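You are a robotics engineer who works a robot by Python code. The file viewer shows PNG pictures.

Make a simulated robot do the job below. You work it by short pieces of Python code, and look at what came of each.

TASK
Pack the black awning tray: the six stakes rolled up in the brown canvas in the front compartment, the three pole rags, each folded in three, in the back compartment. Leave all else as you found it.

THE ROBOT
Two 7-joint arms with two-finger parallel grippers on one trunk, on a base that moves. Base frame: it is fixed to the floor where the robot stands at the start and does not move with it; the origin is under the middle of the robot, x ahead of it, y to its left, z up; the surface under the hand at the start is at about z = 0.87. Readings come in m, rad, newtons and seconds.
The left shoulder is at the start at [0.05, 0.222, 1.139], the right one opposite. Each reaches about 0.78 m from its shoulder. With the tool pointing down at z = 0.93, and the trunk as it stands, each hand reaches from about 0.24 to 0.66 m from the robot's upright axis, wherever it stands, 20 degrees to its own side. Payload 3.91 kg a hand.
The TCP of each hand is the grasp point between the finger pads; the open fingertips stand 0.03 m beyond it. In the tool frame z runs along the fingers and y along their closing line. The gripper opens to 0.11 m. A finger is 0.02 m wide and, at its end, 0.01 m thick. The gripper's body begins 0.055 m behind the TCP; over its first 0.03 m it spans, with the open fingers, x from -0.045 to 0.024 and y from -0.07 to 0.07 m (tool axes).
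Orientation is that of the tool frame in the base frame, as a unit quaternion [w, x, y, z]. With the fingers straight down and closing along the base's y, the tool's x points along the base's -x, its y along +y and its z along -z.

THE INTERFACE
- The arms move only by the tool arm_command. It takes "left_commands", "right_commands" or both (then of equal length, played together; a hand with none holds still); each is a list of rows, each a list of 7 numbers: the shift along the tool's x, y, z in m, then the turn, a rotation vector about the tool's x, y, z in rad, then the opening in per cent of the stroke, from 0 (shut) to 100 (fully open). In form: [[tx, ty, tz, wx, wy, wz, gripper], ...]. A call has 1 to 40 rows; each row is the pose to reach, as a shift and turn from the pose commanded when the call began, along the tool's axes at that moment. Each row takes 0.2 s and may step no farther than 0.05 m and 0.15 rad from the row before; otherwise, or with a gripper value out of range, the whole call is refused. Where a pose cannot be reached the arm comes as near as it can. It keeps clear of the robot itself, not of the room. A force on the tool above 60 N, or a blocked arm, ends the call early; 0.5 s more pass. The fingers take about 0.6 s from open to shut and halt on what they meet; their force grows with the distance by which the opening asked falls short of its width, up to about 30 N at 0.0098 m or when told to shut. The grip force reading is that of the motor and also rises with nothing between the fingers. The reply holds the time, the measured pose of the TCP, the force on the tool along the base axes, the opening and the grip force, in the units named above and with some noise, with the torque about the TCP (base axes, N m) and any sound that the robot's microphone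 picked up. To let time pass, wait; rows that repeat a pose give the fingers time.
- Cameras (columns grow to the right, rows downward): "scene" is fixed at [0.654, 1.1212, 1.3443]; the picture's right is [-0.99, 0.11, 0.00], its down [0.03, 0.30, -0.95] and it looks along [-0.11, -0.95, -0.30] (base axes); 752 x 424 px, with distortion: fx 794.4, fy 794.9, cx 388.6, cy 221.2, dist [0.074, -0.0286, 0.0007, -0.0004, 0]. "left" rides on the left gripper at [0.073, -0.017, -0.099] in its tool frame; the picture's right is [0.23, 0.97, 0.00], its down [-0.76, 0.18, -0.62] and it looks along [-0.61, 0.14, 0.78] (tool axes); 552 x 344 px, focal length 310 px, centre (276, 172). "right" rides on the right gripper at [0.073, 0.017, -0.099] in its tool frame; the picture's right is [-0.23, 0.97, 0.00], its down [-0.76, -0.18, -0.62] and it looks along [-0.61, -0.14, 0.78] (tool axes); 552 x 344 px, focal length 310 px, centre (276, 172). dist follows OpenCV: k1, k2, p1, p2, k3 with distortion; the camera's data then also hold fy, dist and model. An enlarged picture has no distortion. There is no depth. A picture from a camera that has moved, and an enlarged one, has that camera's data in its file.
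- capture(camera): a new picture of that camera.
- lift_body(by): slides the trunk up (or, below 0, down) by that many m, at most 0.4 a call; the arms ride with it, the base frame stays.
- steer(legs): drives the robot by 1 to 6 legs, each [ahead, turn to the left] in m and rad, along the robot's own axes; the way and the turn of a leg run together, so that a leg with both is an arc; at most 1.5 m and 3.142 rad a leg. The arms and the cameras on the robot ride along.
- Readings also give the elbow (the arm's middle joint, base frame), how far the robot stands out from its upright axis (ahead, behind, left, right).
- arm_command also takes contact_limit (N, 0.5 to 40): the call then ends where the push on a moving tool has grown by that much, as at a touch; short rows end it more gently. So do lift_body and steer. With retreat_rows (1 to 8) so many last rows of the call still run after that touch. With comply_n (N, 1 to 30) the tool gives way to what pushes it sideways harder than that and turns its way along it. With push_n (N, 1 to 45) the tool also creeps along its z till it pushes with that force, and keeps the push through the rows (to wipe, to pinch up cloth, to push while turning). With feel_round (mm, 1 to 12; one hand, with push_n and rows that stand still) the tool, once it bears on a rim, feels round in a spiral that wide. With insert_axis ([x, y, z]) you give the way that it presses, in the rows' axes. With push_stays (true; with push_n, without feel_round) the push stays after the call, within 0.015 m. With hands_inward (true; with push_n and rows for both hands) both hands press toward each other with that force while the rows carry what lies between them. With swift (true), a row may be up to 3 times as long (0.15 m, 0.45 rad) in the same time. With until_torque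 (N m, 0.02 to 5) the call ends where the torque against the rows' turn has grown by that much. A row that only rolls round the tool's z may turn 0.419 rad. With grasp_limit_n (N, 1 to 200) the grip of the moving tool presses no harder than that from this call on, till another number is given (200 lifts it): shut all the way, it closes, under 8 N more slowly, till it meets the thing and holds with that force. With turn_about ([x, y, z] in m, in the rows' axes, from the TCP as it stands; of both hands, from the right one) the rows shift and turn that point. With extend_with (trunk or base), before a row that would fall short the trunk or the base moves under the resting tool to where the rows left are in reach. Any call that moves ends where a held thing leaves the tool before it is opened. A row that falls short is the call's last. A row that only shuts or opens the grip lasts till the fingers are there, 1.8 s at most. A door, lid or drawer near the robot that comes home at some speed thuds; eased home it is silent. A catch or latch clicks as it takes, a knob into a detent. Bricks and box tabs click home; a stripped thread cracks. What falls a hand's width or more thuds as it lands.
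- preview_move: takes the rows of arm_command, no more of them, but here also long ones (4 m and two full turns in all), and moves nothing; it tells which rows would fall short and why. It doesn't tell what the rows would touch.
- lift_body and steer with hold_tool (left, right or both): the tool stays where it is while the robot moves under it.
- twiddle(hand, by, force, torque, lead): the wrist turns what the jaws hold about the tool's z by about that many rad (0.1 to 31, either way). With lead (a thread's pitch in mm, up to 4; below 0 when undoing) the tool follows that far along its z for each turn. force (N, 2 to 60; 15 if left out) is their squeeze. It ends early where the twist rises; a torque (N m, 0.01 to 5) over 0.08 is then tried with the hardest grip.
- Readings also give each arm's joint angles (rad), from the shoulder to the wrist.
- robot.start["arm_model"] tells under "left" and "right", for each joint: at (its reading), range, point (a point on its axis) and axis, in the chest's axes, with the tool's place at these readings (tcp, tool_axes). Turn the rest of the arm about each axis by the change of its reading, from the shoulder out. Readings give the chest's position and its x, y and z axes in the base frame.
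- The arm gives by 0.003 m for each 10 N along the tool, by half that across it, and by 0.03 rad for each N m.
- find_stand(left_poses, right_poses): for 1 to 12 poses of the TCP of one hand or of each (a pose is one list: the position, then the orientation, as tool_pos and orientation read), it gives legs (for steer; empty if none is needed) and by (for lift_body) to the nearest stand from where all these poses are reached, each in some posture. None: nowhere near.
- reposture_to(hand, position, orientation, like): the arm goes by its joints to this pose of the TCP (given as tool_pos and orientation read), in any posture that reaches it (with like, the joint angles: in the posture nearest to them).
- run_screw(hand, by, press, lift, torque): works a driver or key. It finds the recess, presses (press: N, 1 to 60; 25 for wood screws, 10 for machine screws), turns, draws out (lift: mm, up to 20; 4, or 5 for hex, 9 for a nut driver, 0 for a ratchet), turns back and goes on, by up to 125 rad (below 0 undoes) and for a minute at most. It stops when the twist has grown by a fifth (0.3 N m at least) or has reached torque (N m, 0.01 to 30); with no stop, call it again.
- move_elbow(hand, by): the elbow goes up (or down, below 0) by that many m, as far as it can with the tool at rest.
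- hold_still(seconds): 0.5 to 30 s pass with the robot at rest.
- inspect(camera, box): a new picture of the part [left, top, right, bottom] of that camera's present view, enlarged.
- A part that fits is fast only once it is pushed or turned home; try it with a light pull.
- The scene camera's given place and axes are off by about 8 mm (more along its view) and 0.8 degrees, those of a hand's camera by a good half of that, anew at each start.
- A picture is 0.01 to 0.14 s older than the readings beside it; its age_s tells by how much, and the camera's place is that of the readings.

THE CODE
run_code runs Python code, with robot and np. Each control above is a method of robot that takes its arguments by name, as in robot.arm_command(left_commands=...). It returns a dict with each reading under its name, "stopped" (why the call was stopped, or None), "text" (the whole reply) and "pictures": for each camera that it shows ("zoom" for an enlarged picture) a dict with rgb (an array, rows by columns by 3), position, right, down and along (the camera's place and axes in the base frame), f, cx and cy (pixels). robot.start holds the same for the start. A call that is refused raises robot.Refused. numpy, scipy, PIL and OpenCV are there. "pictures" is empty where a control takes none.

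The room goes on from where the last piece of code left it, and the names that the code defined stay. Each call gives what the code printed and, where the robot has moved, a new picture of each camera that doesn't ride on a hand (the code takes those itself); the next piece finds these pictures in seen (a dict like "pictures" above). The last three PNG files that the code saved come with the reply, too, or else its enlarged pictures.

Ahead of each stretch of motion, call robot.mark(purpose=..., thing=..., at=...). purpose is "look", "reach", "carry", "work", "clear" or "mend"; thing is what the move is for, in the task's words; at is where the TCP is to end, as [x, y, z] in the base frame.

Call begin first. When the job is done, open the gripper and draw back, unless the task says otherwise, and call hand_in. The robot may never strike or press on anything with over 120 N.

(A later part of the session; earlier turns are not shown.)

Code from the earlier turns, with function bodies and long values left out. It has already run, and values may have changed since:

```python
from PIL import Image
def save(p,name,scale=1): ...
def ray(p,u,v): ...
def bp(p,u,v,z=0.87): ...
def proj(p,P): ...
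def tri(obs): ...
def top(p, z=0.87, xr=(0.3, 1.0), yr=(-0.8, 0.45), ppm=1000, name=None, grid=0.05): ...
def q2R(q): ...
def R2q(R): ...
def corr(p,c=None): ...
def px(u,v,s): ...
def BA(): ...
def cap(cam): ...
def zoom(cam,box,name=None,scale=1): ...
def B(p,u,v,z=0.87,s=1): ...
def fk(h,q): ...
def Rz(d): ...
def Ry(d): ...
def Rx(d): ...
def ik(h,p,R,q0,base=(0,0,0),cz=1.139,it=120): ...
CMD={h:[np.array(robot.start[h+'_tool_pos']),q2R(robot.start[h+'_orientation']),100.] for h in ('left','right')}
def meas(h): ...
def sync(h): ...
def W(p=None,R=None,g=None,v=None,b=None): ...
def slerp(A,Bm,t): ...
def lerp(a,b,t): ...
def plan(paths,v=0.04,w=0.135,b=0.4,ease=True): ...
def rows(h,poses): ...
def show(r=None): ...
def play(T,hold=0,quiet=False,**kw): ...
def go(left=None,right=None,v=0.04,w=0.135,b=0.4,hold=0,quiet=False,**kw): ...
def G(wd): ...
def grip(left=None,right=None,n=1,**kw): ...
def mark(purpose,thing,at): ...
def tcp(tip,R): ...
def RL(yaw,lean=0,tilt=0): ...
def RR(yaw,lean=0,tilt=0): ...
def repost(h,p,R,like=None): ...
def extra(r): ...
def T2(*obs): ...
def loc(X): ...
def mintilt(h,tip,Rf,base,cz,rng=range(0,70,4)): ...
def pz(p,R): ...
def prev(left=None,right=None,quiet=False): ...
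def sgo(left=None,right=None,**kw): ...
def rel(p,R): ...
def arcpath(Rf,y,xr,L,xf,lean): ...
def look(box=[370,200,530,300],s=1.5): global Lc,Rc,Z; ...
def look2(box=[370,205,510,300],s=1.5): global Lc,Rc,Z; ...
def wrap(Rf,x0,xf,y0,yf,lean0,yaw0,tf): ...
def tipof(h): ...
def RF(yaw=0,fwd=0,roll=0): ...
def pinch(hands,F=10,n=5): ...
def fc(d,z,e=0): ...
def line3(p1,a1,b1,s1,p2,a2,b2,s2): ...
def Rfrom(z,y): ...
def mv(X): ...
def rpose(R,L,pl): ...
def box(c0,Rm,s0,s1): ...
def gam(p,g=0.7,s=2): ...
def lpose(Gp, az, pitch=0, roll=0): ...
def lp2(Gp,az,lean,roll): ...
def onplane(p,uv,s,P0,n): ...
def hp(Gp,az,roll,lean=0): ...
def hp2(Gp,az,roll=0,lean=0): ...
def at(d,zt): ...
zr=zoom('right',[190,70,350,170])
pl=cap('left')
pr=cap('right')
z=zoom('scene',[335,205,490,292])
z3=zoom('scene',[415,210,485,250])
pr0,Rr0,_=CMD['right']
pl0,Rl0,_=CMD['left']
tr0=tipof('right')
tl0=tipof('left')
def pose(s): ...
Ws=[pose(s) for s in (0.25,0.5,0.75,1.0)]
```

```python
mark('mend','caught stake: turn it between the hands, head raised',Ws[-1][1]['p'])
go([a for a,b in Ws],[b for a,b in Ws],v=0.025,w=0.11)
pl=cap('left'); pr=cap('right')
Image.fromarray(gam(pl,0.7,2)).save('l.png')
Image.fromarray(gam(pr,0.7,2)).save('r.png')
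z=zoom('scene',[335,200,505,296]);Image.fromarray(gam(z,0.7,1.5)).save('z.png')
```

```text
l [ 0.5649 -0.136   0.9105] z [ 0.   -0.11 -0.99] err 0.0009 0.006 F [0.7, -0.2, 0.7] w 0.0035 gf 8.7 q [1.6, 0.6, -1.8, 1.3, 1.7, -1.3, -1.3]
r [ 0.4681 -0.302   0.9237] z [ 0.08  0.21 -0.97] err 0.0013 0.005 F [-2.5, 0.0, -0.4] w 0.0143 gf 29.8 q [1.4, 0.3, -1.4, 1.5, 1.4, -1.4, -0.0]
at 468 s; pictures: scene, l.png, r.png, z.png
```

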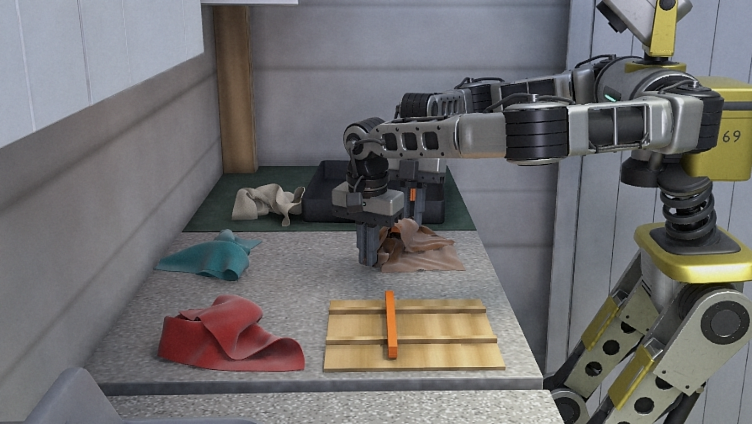

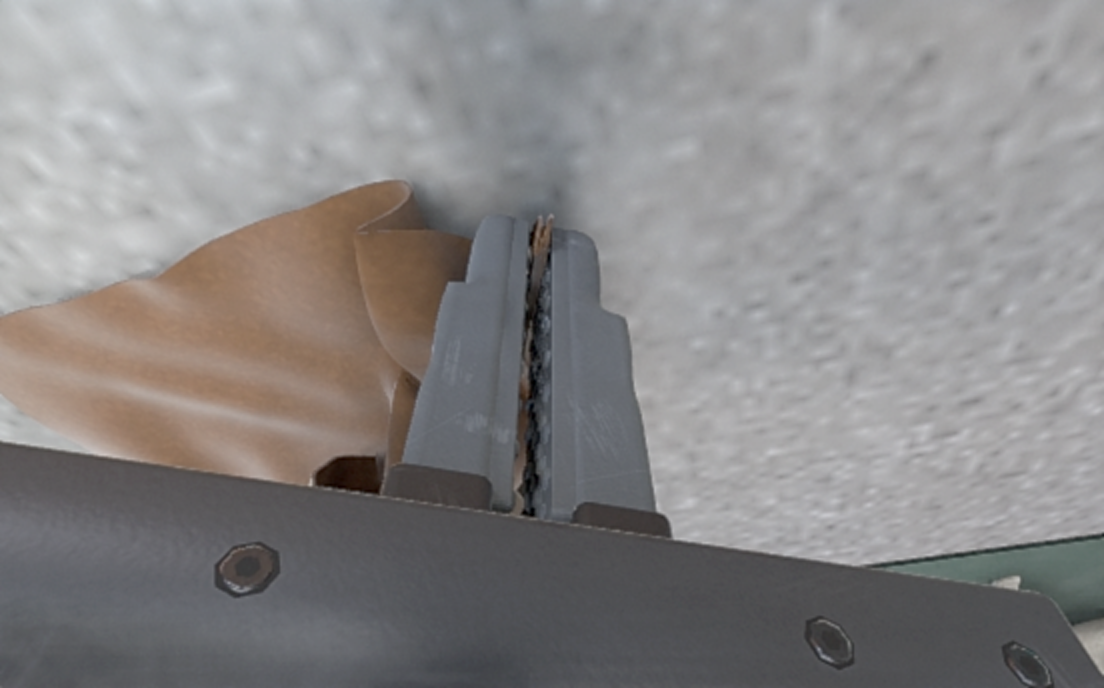

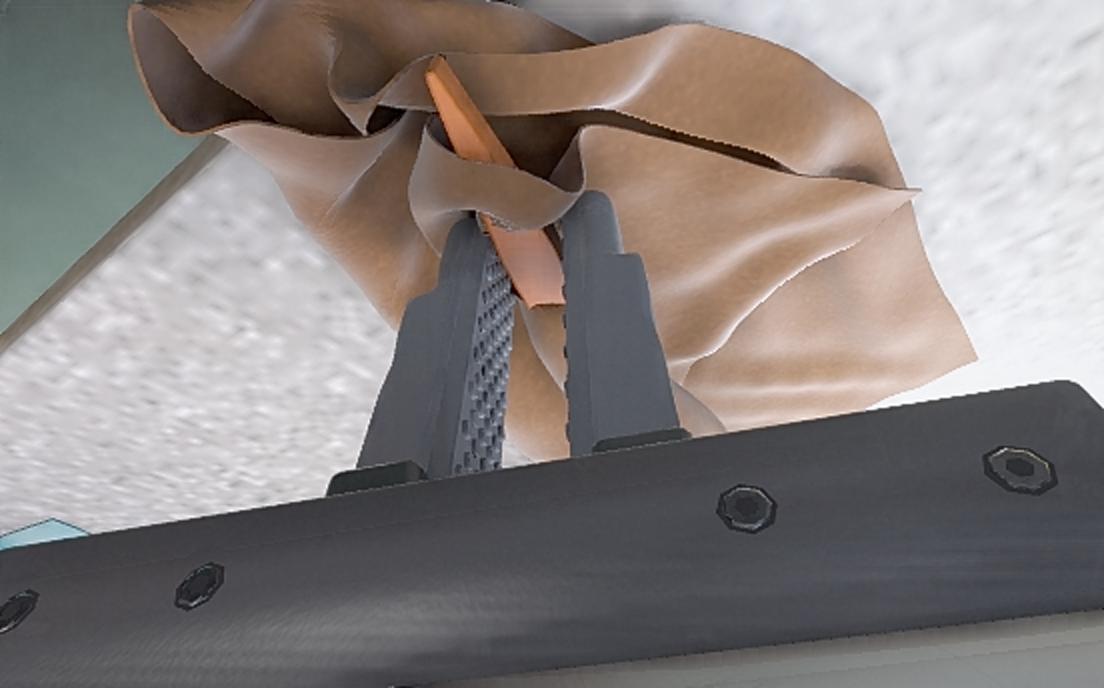

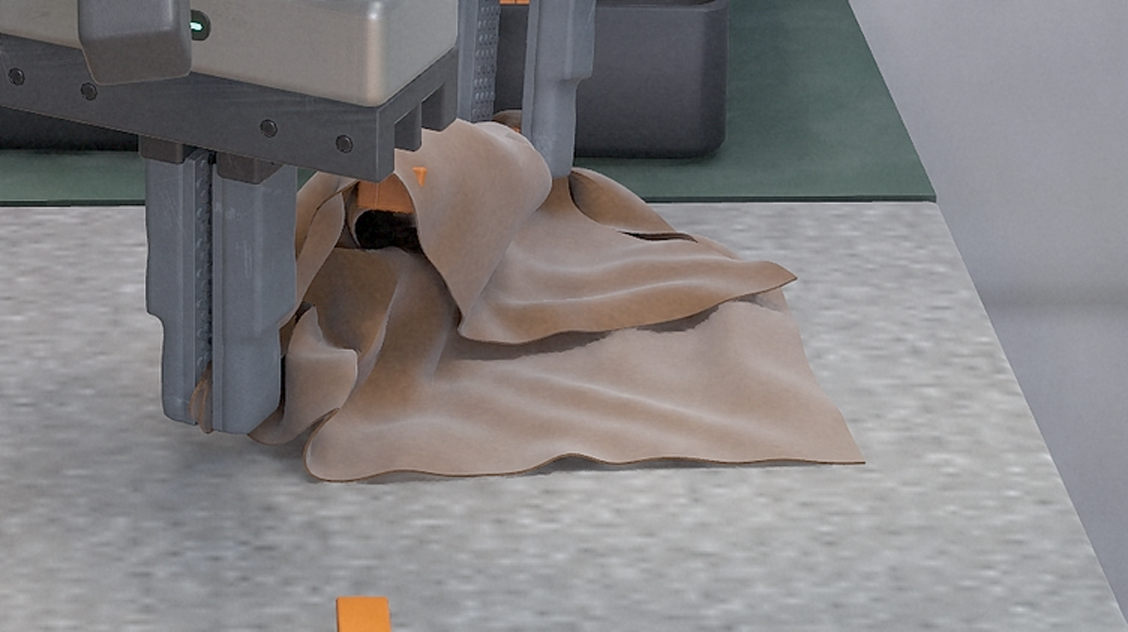

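```python
pl0,Rl0,_=CMD['left']
Rl1=Rx(-10)@Rl0
pC1=tcp(np.array([0.572,-0.215,0.885]),Rl1)
print(Rl1[:,2])
mark('mend','brown canvas: slide the flap back off the stake head',pC1)
sgo(left=[W(tcp(np.array([0.570,-0.175,0.888]),Rl1),Rl1,0),W(pC1,Rl1,0)],v=0.015)
pl=cap('left'); pr=cap('right')
Image.fromarray(gam(pl,0.7,2)).save('l.png')
Image.fromarray(gam(pr,0.7,2)).save('r.png')
z=zoom('scene',[335,200,505,296]);Image.fromarray(gam(z,0.7,1.5)).save('z.png')
```

```text
[-0.0047373  -0.28212633 -0.95936557]
l [ 0.5718 -0.2055  0.9137] z [-0.01 -0.28 -0.96] err 0.0011 0.006 F [-2.6, 4.1, 2.8] w 0.0035 gf 8.6 q [1.6, 0.5, -1.7, 1.2, 1.8, -1.3, -1.4]
r [ 0.4682 -0.3026  0.9232] z [ 0.08  0.2  -0.98] err 0.0020 0.013 F [-1.0, -2.1, -0.6] w 0.0135 gf 29.9 q [1.4, 0.3, -1.4, 1.5, 1.4, -1.5, -0.0]
at 474 s; pictures: scene, l.png, r.png, z.png
```

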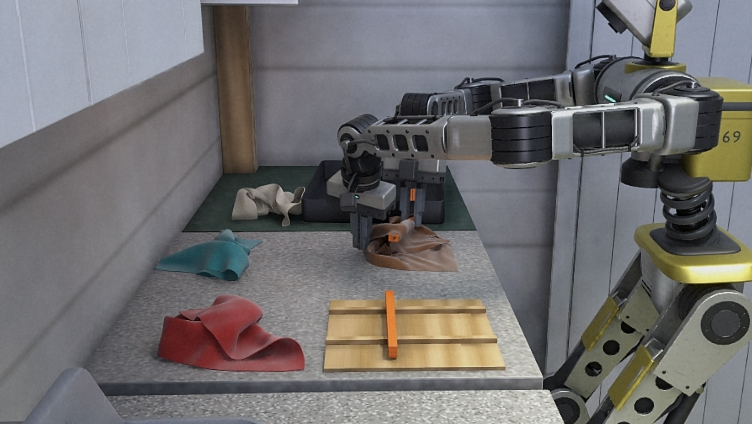

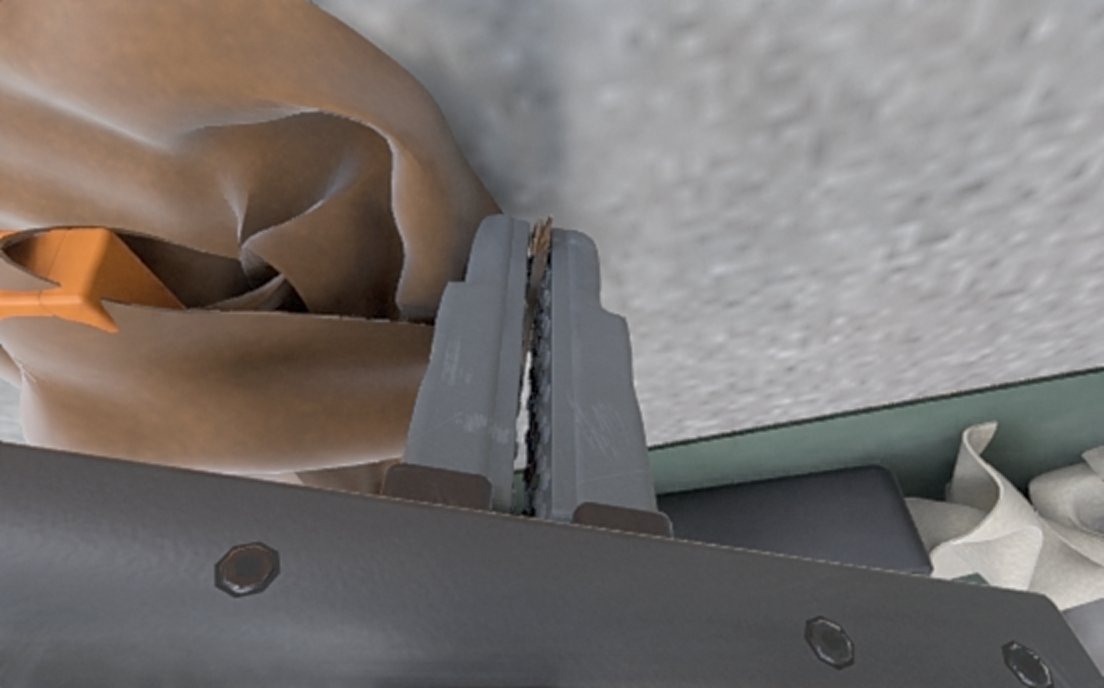

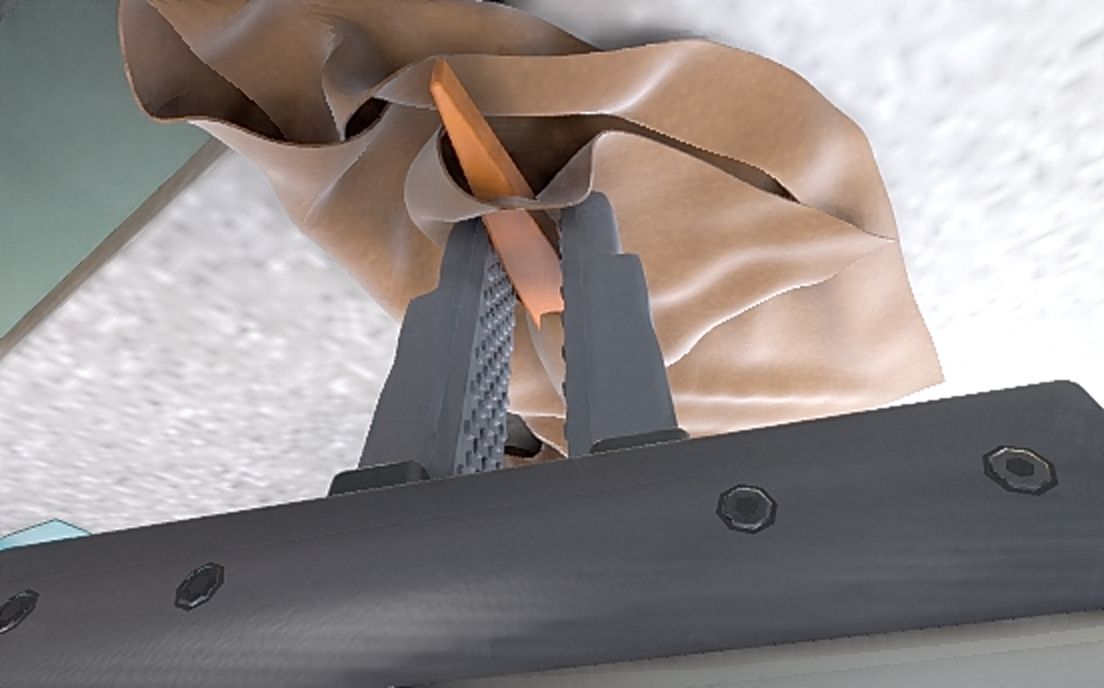

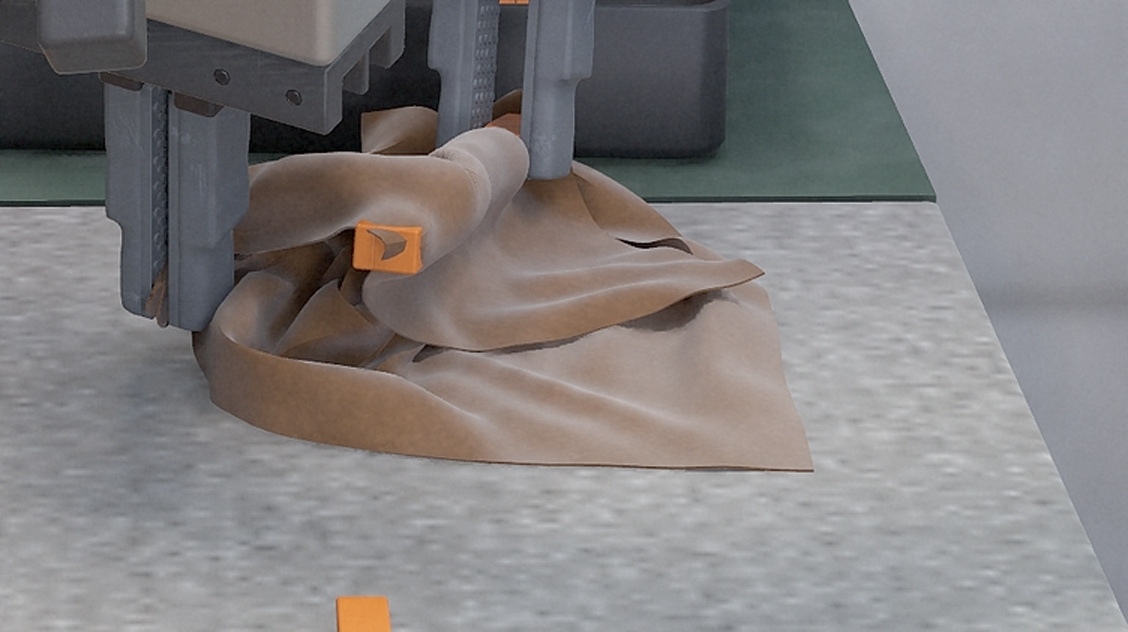

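```python
zl=zoom('left',[0,80,200,205]); Image.fromarray(gam(zl,0.7,2)).save('l.png')
z2=zoom('scene',[365,215,425,249]);Image.fromarray(gam(z2,0.7,1.5)).save('z2.png')
print(T2((z,358,222,1.5),(pl,85,300,2)),T2((z,354,268,1.5),(pl,105,230,2)))
```

```text
(array([ 0.5257, -0.1582,  0.9247]), array([0.0009, 0.0009])) (array([ 0.5264, -0.1565,  0.9133]), array([0.0015, 0.0015]))
at 480 s; pictures: l.png, z2.png
```

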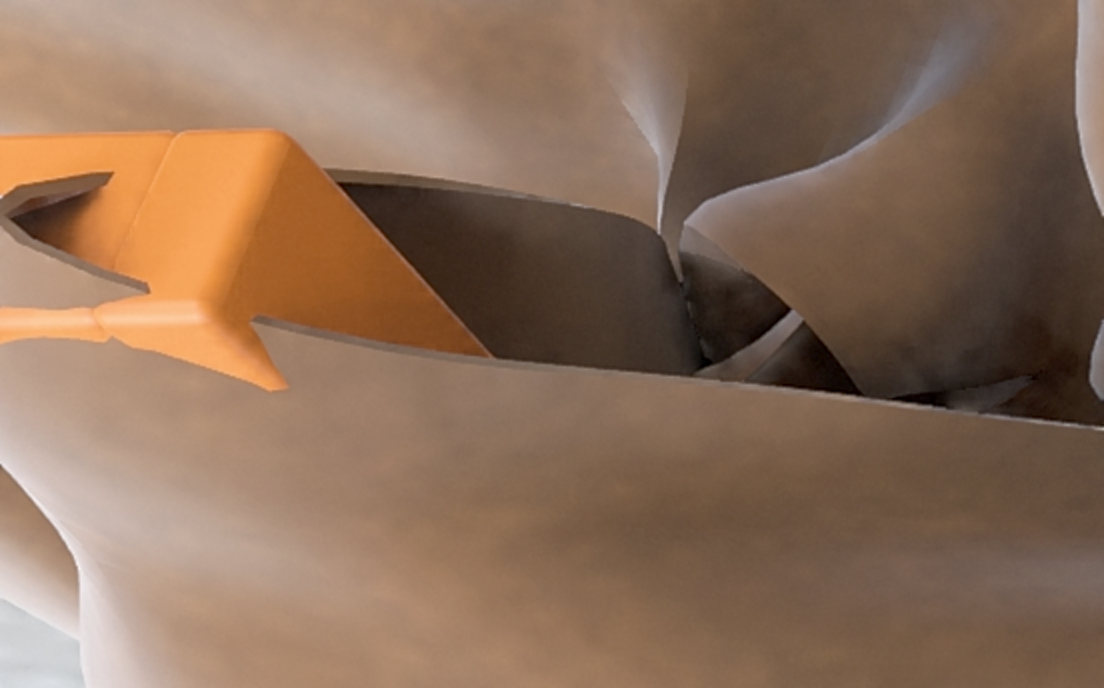

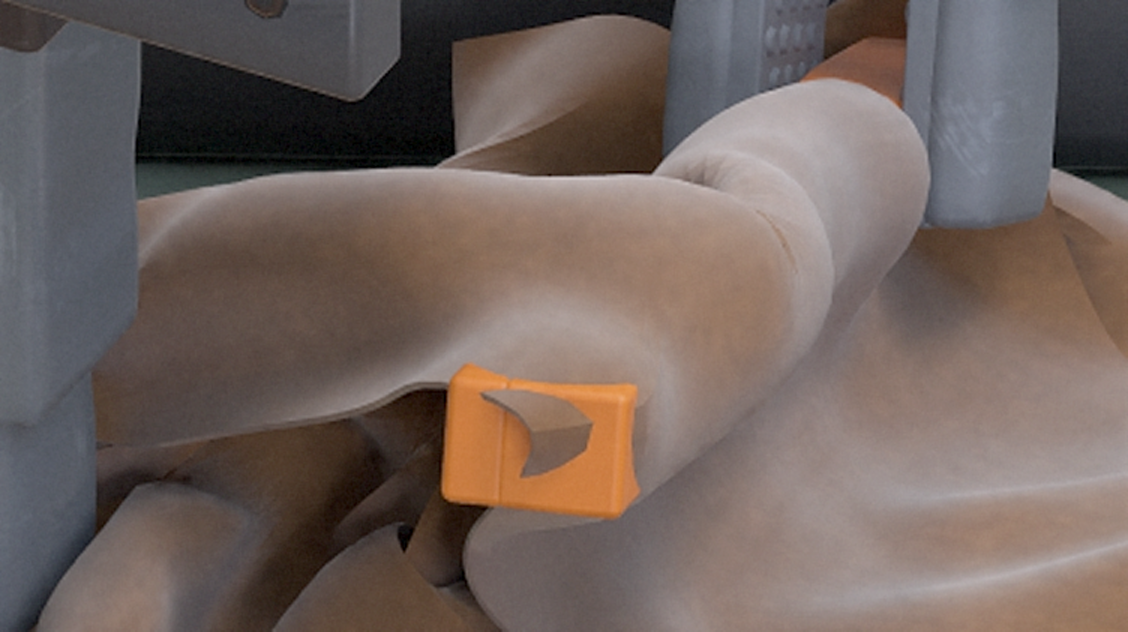

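```python
Rl2=Rx(-5)@Rl0
pC2=tcp(np.array([0.530,-0.150,0.985]),Rl2)
mark('mend','brown canvas: lift the hem off the stake head',pC2)
sgo(left=[W(tcp(np.array([0.568,-0.178,0.905]),Rl1),Rl1,0),W(tcp(np.array([0.558,-0.158,0.95]),Rl2),Rl2,0),W(pC2,Rl2,0)],v=0.02)
pl=cap('left'); pr=cap('right')
Image.fromarray(gam(pl,0.7,2)).save('l.png')
Image.fromarray(gam(pr,0.7,2)).save('r.png')
z=zoom('scene',[335,185,505,281]);Image.fromarray(gam(z,0.7,1.5)).save('z.png')
```

```text
l [ 0.5301 -0.1436  1.0145] z [-0.   -0.2  -0.98] err 0.0005 0.006 F [-1.7, 0.9, -2.3] w 0.0035 gf 8.4 q [1.8, 0.7, -1.7, 1.5, 1.9, -1.5, -1.3]
r [ 0.468  -0.3019  0.9237] z [ 0.08  0.21 -0.97] err 0.0012 0.003 F [-1.7, -1.1, 0.8] w 0.0145 gf 30.1 q [1.4, 0.3, -1.4, 1.5, 1.4, -1.4, -0.0]
at 486 s; pictures: scene, l.png, r.png, z.png
```

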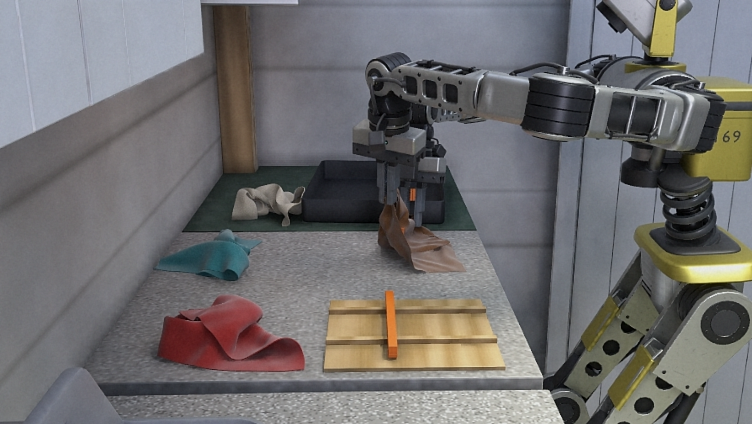

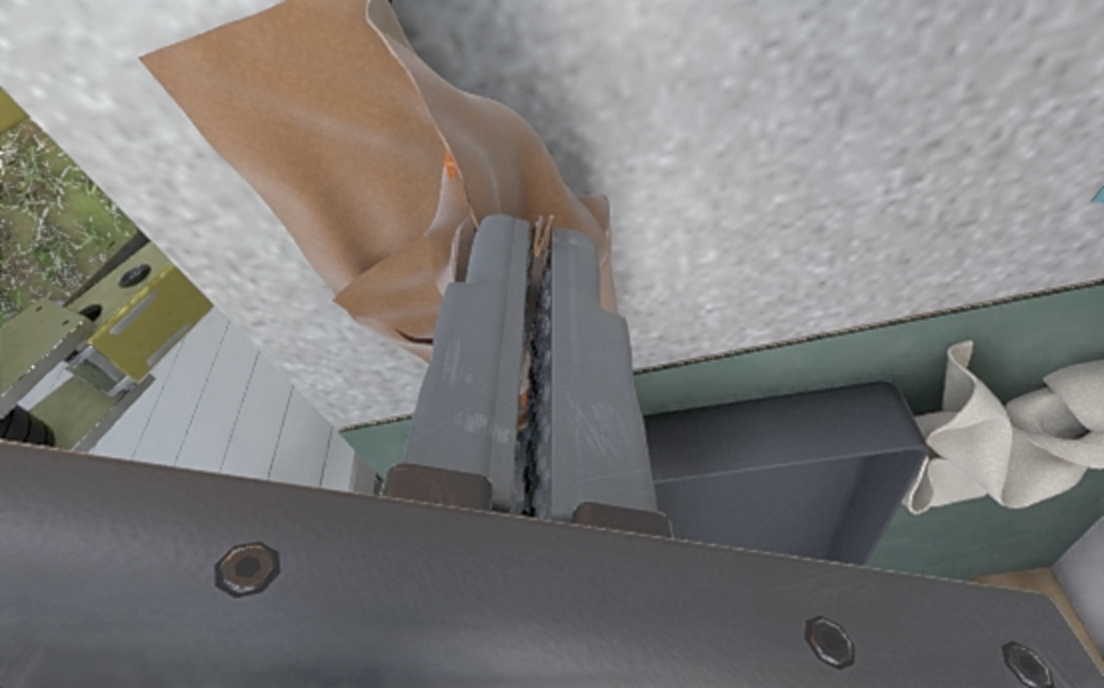

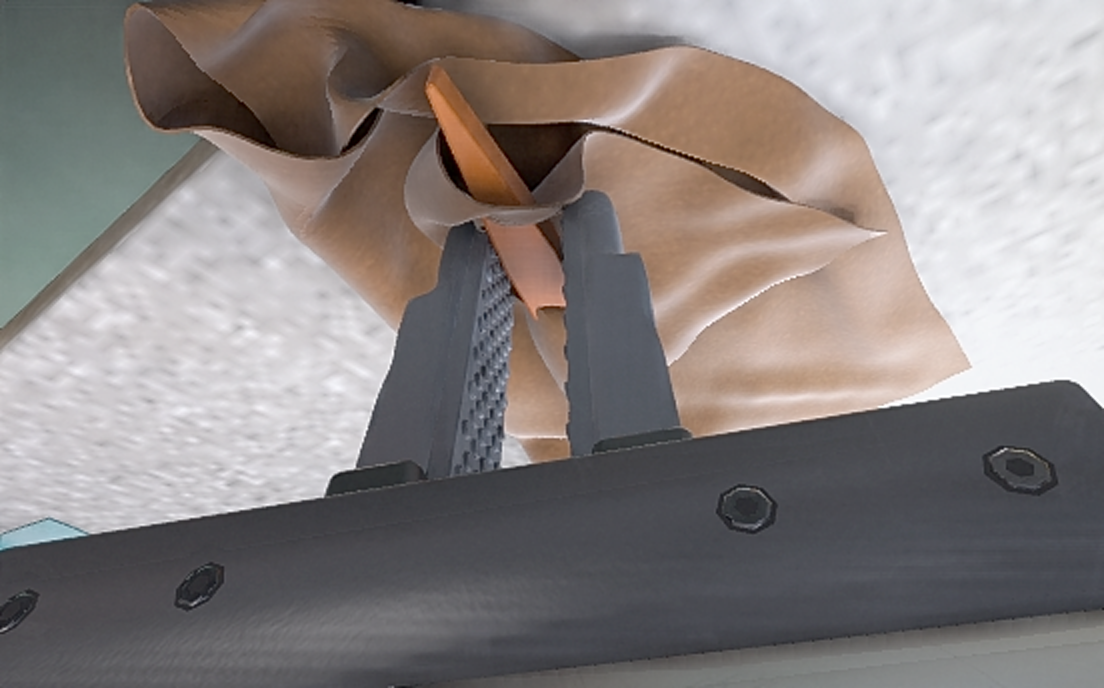

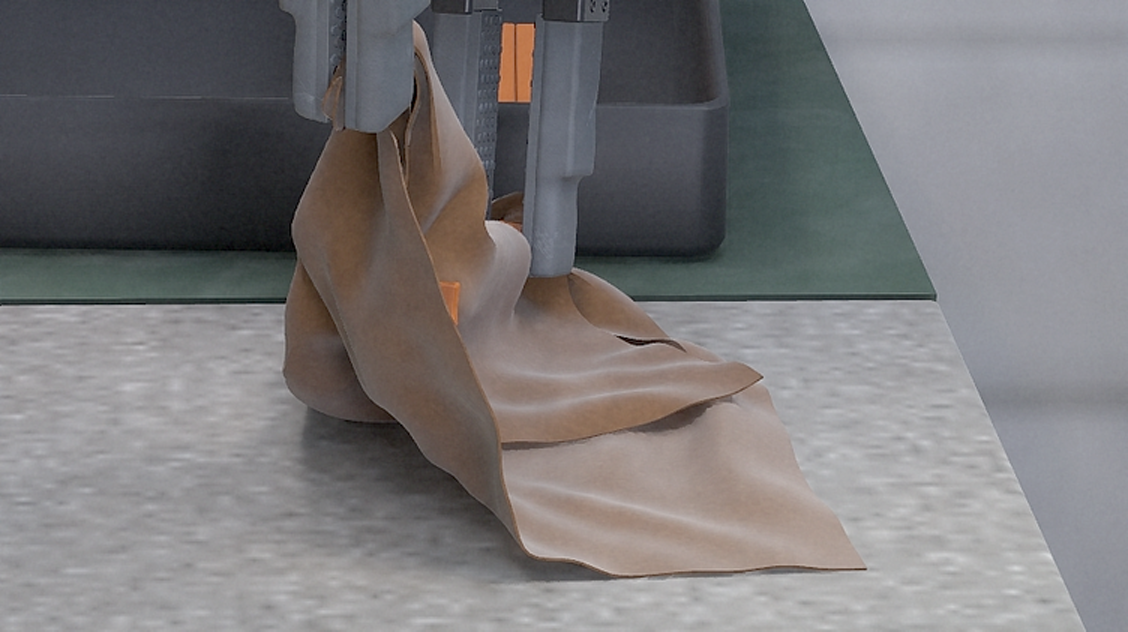

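```python
pC3=tcp(np.array([0.560,-0.215,0.975]),Rl1)
mark('mend','brown canvas: draw the corner back past the stake head',pC3)
sgo(left=[W(tcp(np.array([0.565,-0.170,0.982]),Rl2),Rl2,0),W(pC3,Rl1,0)],v=0.015)
pl=cap('left'); pr=cap('right')
Image.fromarray(gam(pl,0.7,2)).save('l.png')
z2=zoom('scene',[355,200,435,262]);Image.fromarray(gam(z2,0.7,1.5)).save('z2.png')
z=zoom('scene',[335,185,505,281]);Image.fromarray(gam(z,0.7,1.5)).save('z.png')
```

```text
l [ 0.5598 -0.2065  1.0034] z [-0.   -0.28 -0.96] err 0.0005 0.004 F [-2.5, 1.3, 2.0] w 0.0035 gf 9.2 q [1.7, 0.5, -1.6, 1.2, 1.9, -1.4, -1.3]
r [ 0.468  -0.3018  0.9238] z [ 0.08  0.21 -0.97] err 0.0011 0.005 F [-1.3, -1.2, 1.4] w 0.0145 gf 30.0 q [1.4, 0.3, -1.4, 1.5, 1.4, -1.4, -0.0]
at 493 s; pictures: scene, l.png, z2.png, z.png
```

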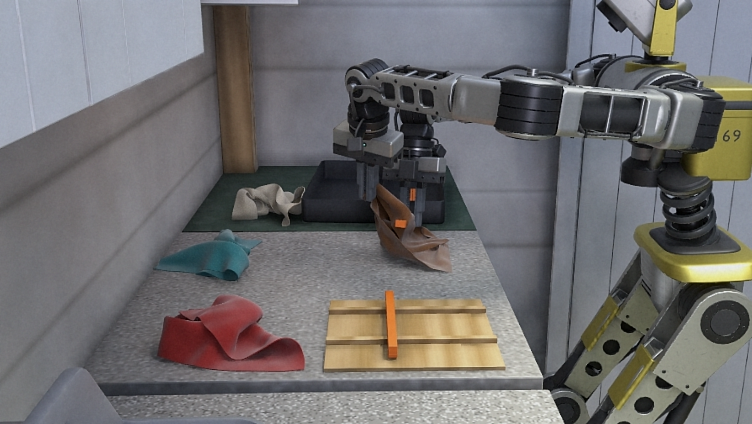

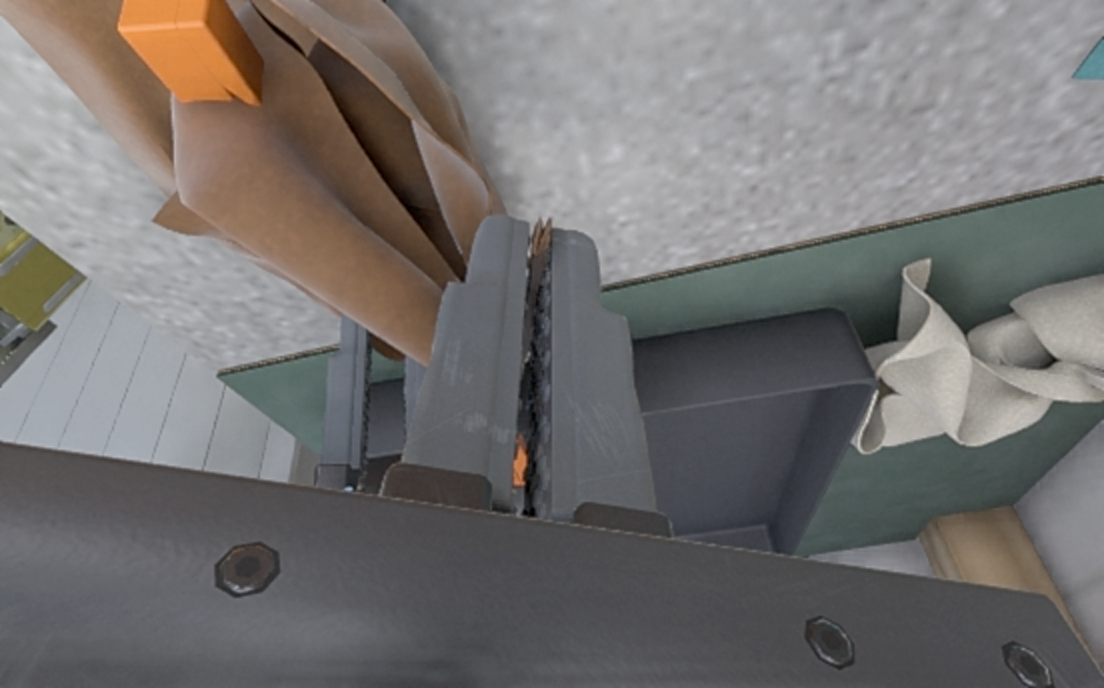

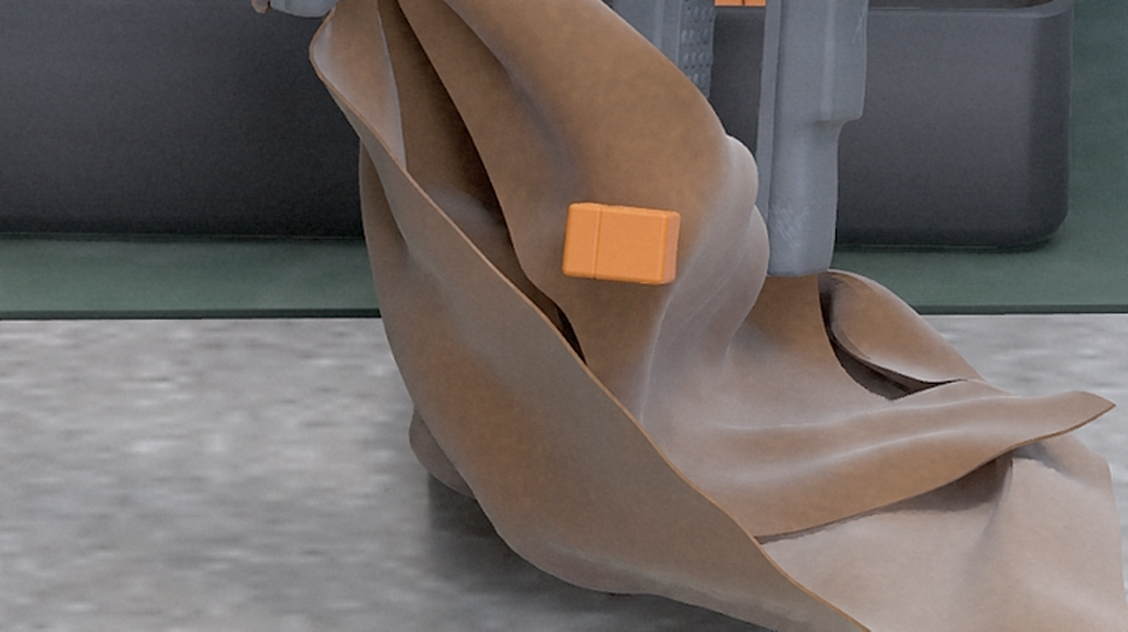

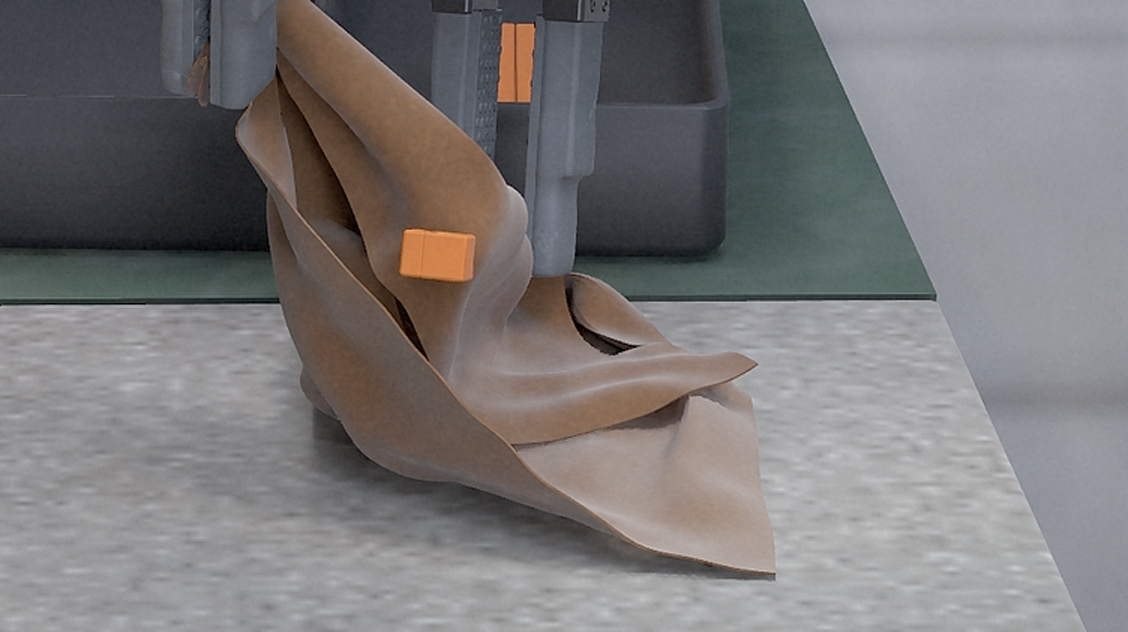

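```python
pC4=tcp(np.array([0.575,-0.250,0.895]),Rl1)
mark('mend','brown canvas: lay the corner down behind the stake head',pC4)
sgo(left=[W(tcp(np.array([0.562,-0.243,0.955]),Rl1),Rl1,0),W(pC4,Rl1,0)],v=0.015,contact_limit=8)
pl=cap('left'); pr=cap('right')
Image.fromarray(gam(pl,0.7,2)).save('l.png')
z=zoom('scene',[335,185,505,281]);Image.fromarray(gam(z,0.7,1.5)).save('z.png')
```

```text
l [ 0.5746 -0.2415  0.9235] z [-0.01 -0.28 -0.96] err 0.0006 0.005 F [-3.2, 1.5, 1.6] w 0.0035 gf 9.0 q [1.6, 0.4, -1.7, 1.1, 1.8, -1.3, -1.3]
r [ 0.4683 -0.3019  0.9236] z [ 0.08  0.21 -0.97] err 0.0014 0.006 F [-0.5, -1.5, 0.8] w 0.0147 gf 30.1 q [1.4, 0.3, -1.4, 1.5, 1.4, -1.4, -0.0]
at 502 s; pictures: scene, l.png, z.png
```

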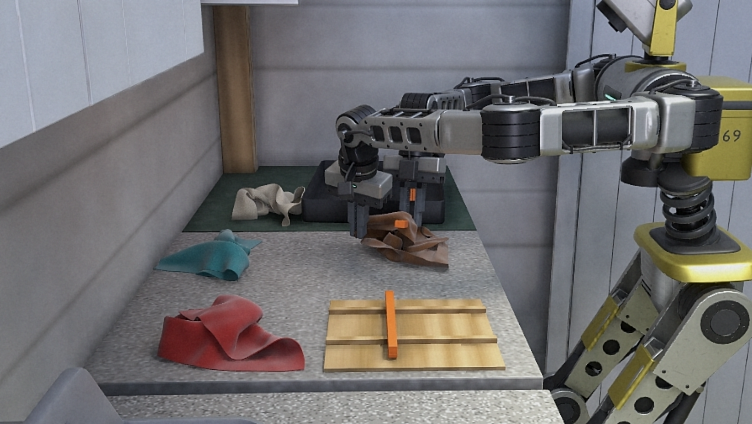

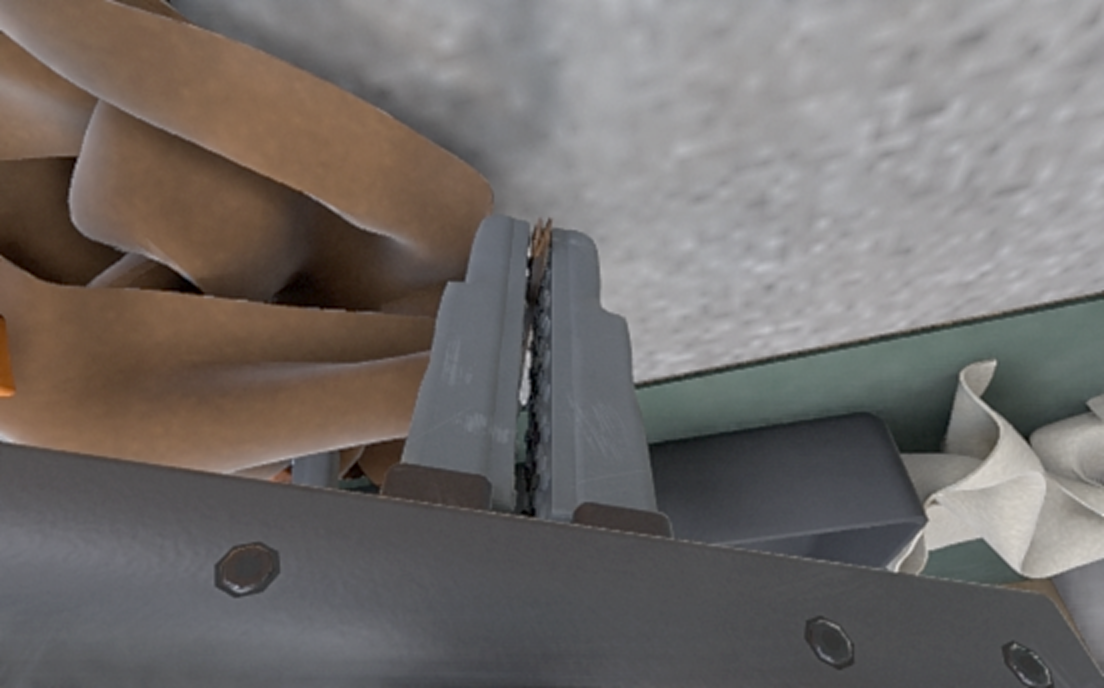

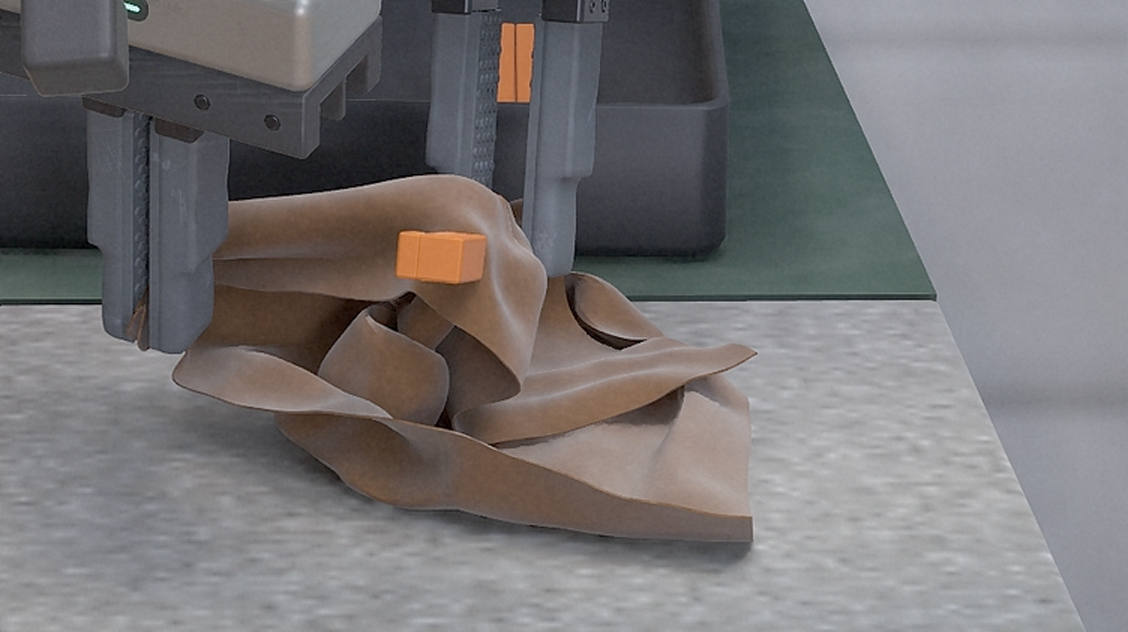

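```python
pc,Rc,_=CMD['left']
pH,RH=hp2(np.array([0.511,-0.168,0.968]),72,0,5)
mark('mend','caught stake: reach for its bare head',pH)
sgo(left=[W(pc,Rc,G(0.018)),W(pc+np.array([0.004,0.018,0.05]),Rc,G(0.022)),W(pH+np.array([0.02,0,0.003]),RH,G(0.035)),W(pH,RH,G(0.035))],v=0.03)
pl=cap('left')
Image.fromarray(gam(pl,0.7,2)).save('l.png')
z=zoom('scene',[335,185,505,281]);Image.fromarray(gam(z,0.7,1.5)).save('z.png')
```

```text
l [ 0.5093 -0.1694  0.9957] z [ 0.03  0.08 -1.  ] err 0.0013 0.007 F [2.1, -1.0, 0.8] w 0.0355 gf 0.0 q [1.9, 0.5, -1.8, 1.5, 1.8, -1.5, -0.8]
r [ 0.468  -0.3016  0.9238] z [ 0.08  0.21 -0.97] err 0.0010 0.003 F [-1.8, -0.8, 1.8] w 0.015 gf 30.1 q [1.4, 0.3, -1.4, 1.5, 1.4, -1.4, -0.0]
at 507 s; pictures: scene, l.png, z.png
```

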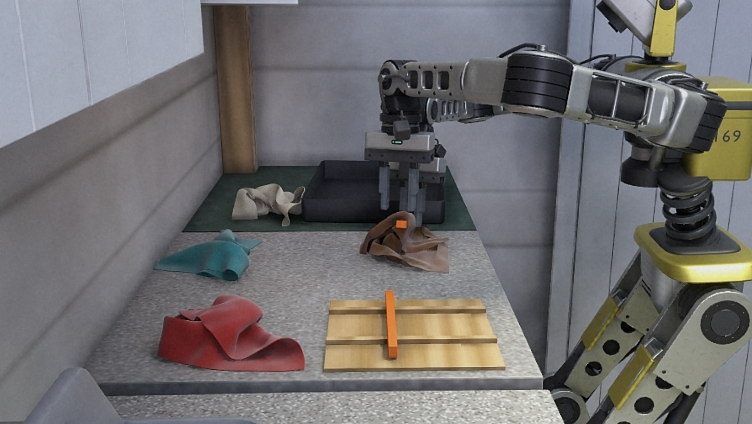

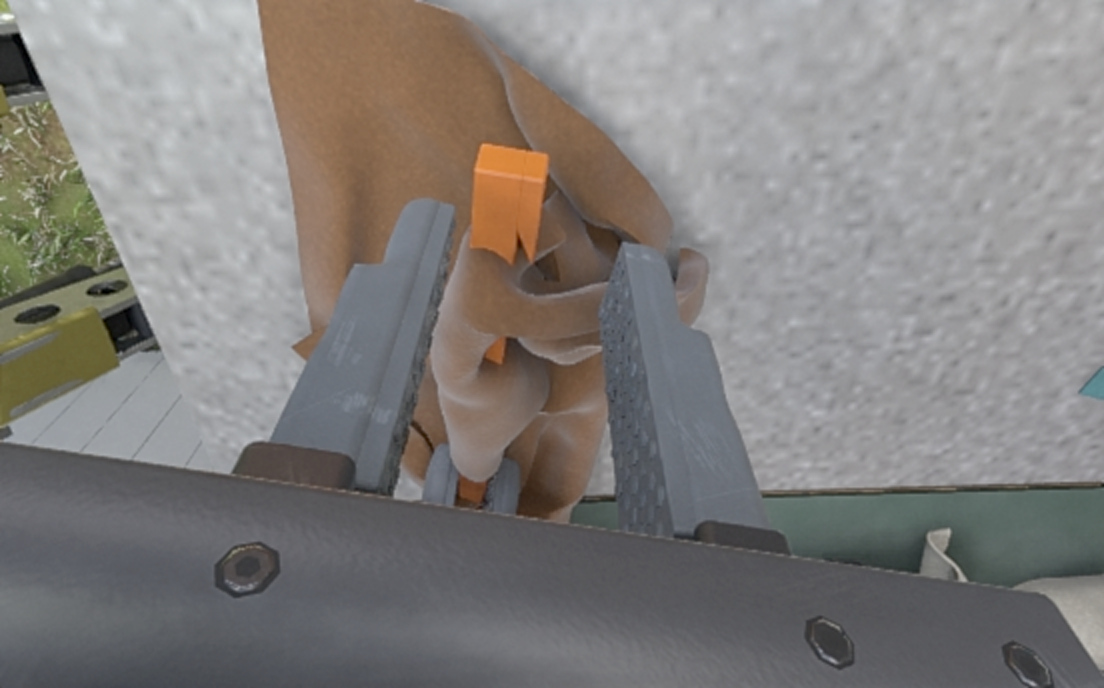

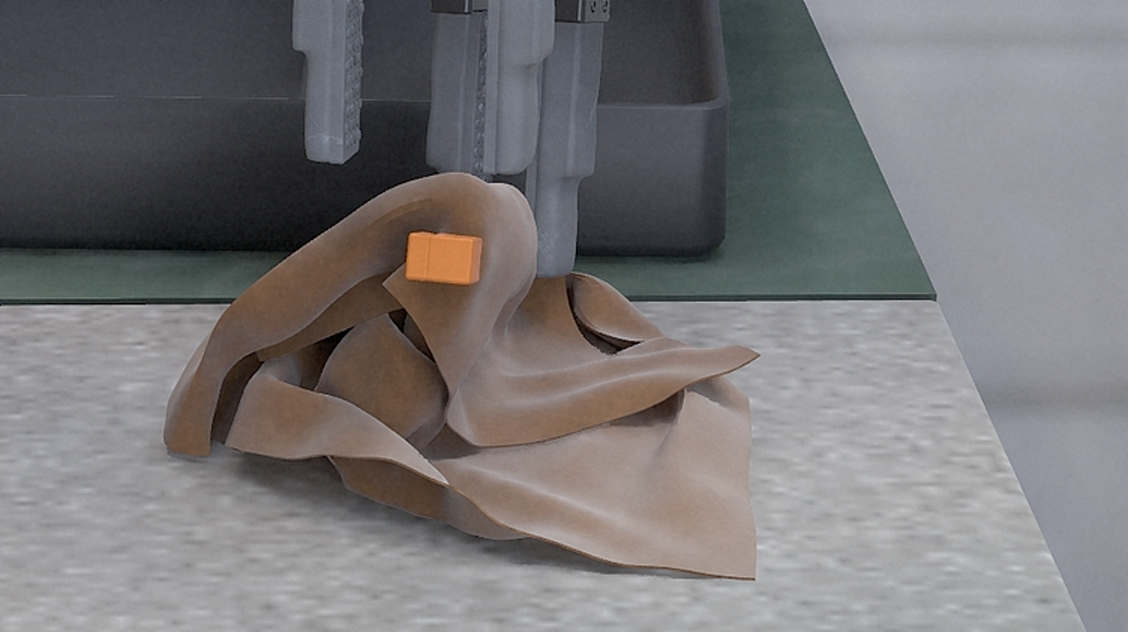

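```python
a,e1=T2((z,482,237,1.5),(pl,476,168,2)); b,e2=T2((z,408,233,1.5),(pl,546,180,2))
c,e3=T2((z,474,285,1.5),(pl,482,144,2)); d,e4=T2((z,405,280,1.5),(pl,549,154,2))
print(a,e1,b,e2,c,e3,d,e4)
hc=(a+b+c+d)/4; print(hc)
tr=tipof('right'); dv=hc-(tr+np.array([0,0,0.003])); print(dv,np.degrees(np.arctan2(dv[1],dv[0])),np.degrees(np.arcsin(dv[2]/np.linalg.norm(dv))),np.linalg.norm(dv))
print(onplane(pl,(470,245),2,a,np.cross(b-a,dv)),onplane(pl,(531,263),2,a,np.cross(b-a,dv)))
```

```text
[ 0.4962 -0.1505  0.948 ] [0.0011 0.0011] [ 0.5134 -0.1548  0.9482] [0.0002 0.0002] [ 0.4977 -0.1484  0.9358] [0.0004 0.0004] [ 0.5145 -0.1523  0.9364] [0.0001 0.0001]
[ 0.50545 -0.1515   0.9421 ]
[0.03545 0.1435  0.0436 ] 76.12357698092241 16.434239192430603 0.15411006618647594
[ 0.49178099 -0.17252327  0.94139288] [ 0.50705897 -0.17961349  0.94064343]
at 507 s; pictures: none, as the robot has not moved
```

```python
u=dv/np.linalg.norm(dv)
Gp=hc-0.008*u
pG,RG=hp2(Gp,76,0,12); pG=pG+0.008*RG[:,2]
mark('mend','caught stake: grip its bare head',pG)
sgo(left=[W(pG-0.022*RG[:,2]+0.002*u,RG,G(0.028)),W(pG,RG,G(0.028),v=0.015)],v=0.025,hold=1)
pl=cap('left')
Image.fromarray(gam(pl,0.7,2)).save('l.png')
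z=zoom('scene',[335,185,505,281]);Image.fromarray(gam(z,0.7,1.5)).save('z.png')
```

```text
l [ 0.5021 -0.1622  0.9593] z [ 0.05  0.2  -0.98] err 0.0009 0.008 F [0.2, 0.7, 1.5] w 0.0285 gf 0.0 q [1.8, 0.5, -1.9, 1.6, 1.7, -1.5, -0.7]
r [ 0.468  -0.3017  0.9238] z [ 0.08  0.21 -0.97] err 0.0010 0.003 F [-1.5, -1.3, 2.5] w 0.015 gf 29.7 q [1.4, 0.3, -1.4, 1.5, 1.4, -1.4, -0.0]
at 512 s; pictures: scene, l.png, z.png
```

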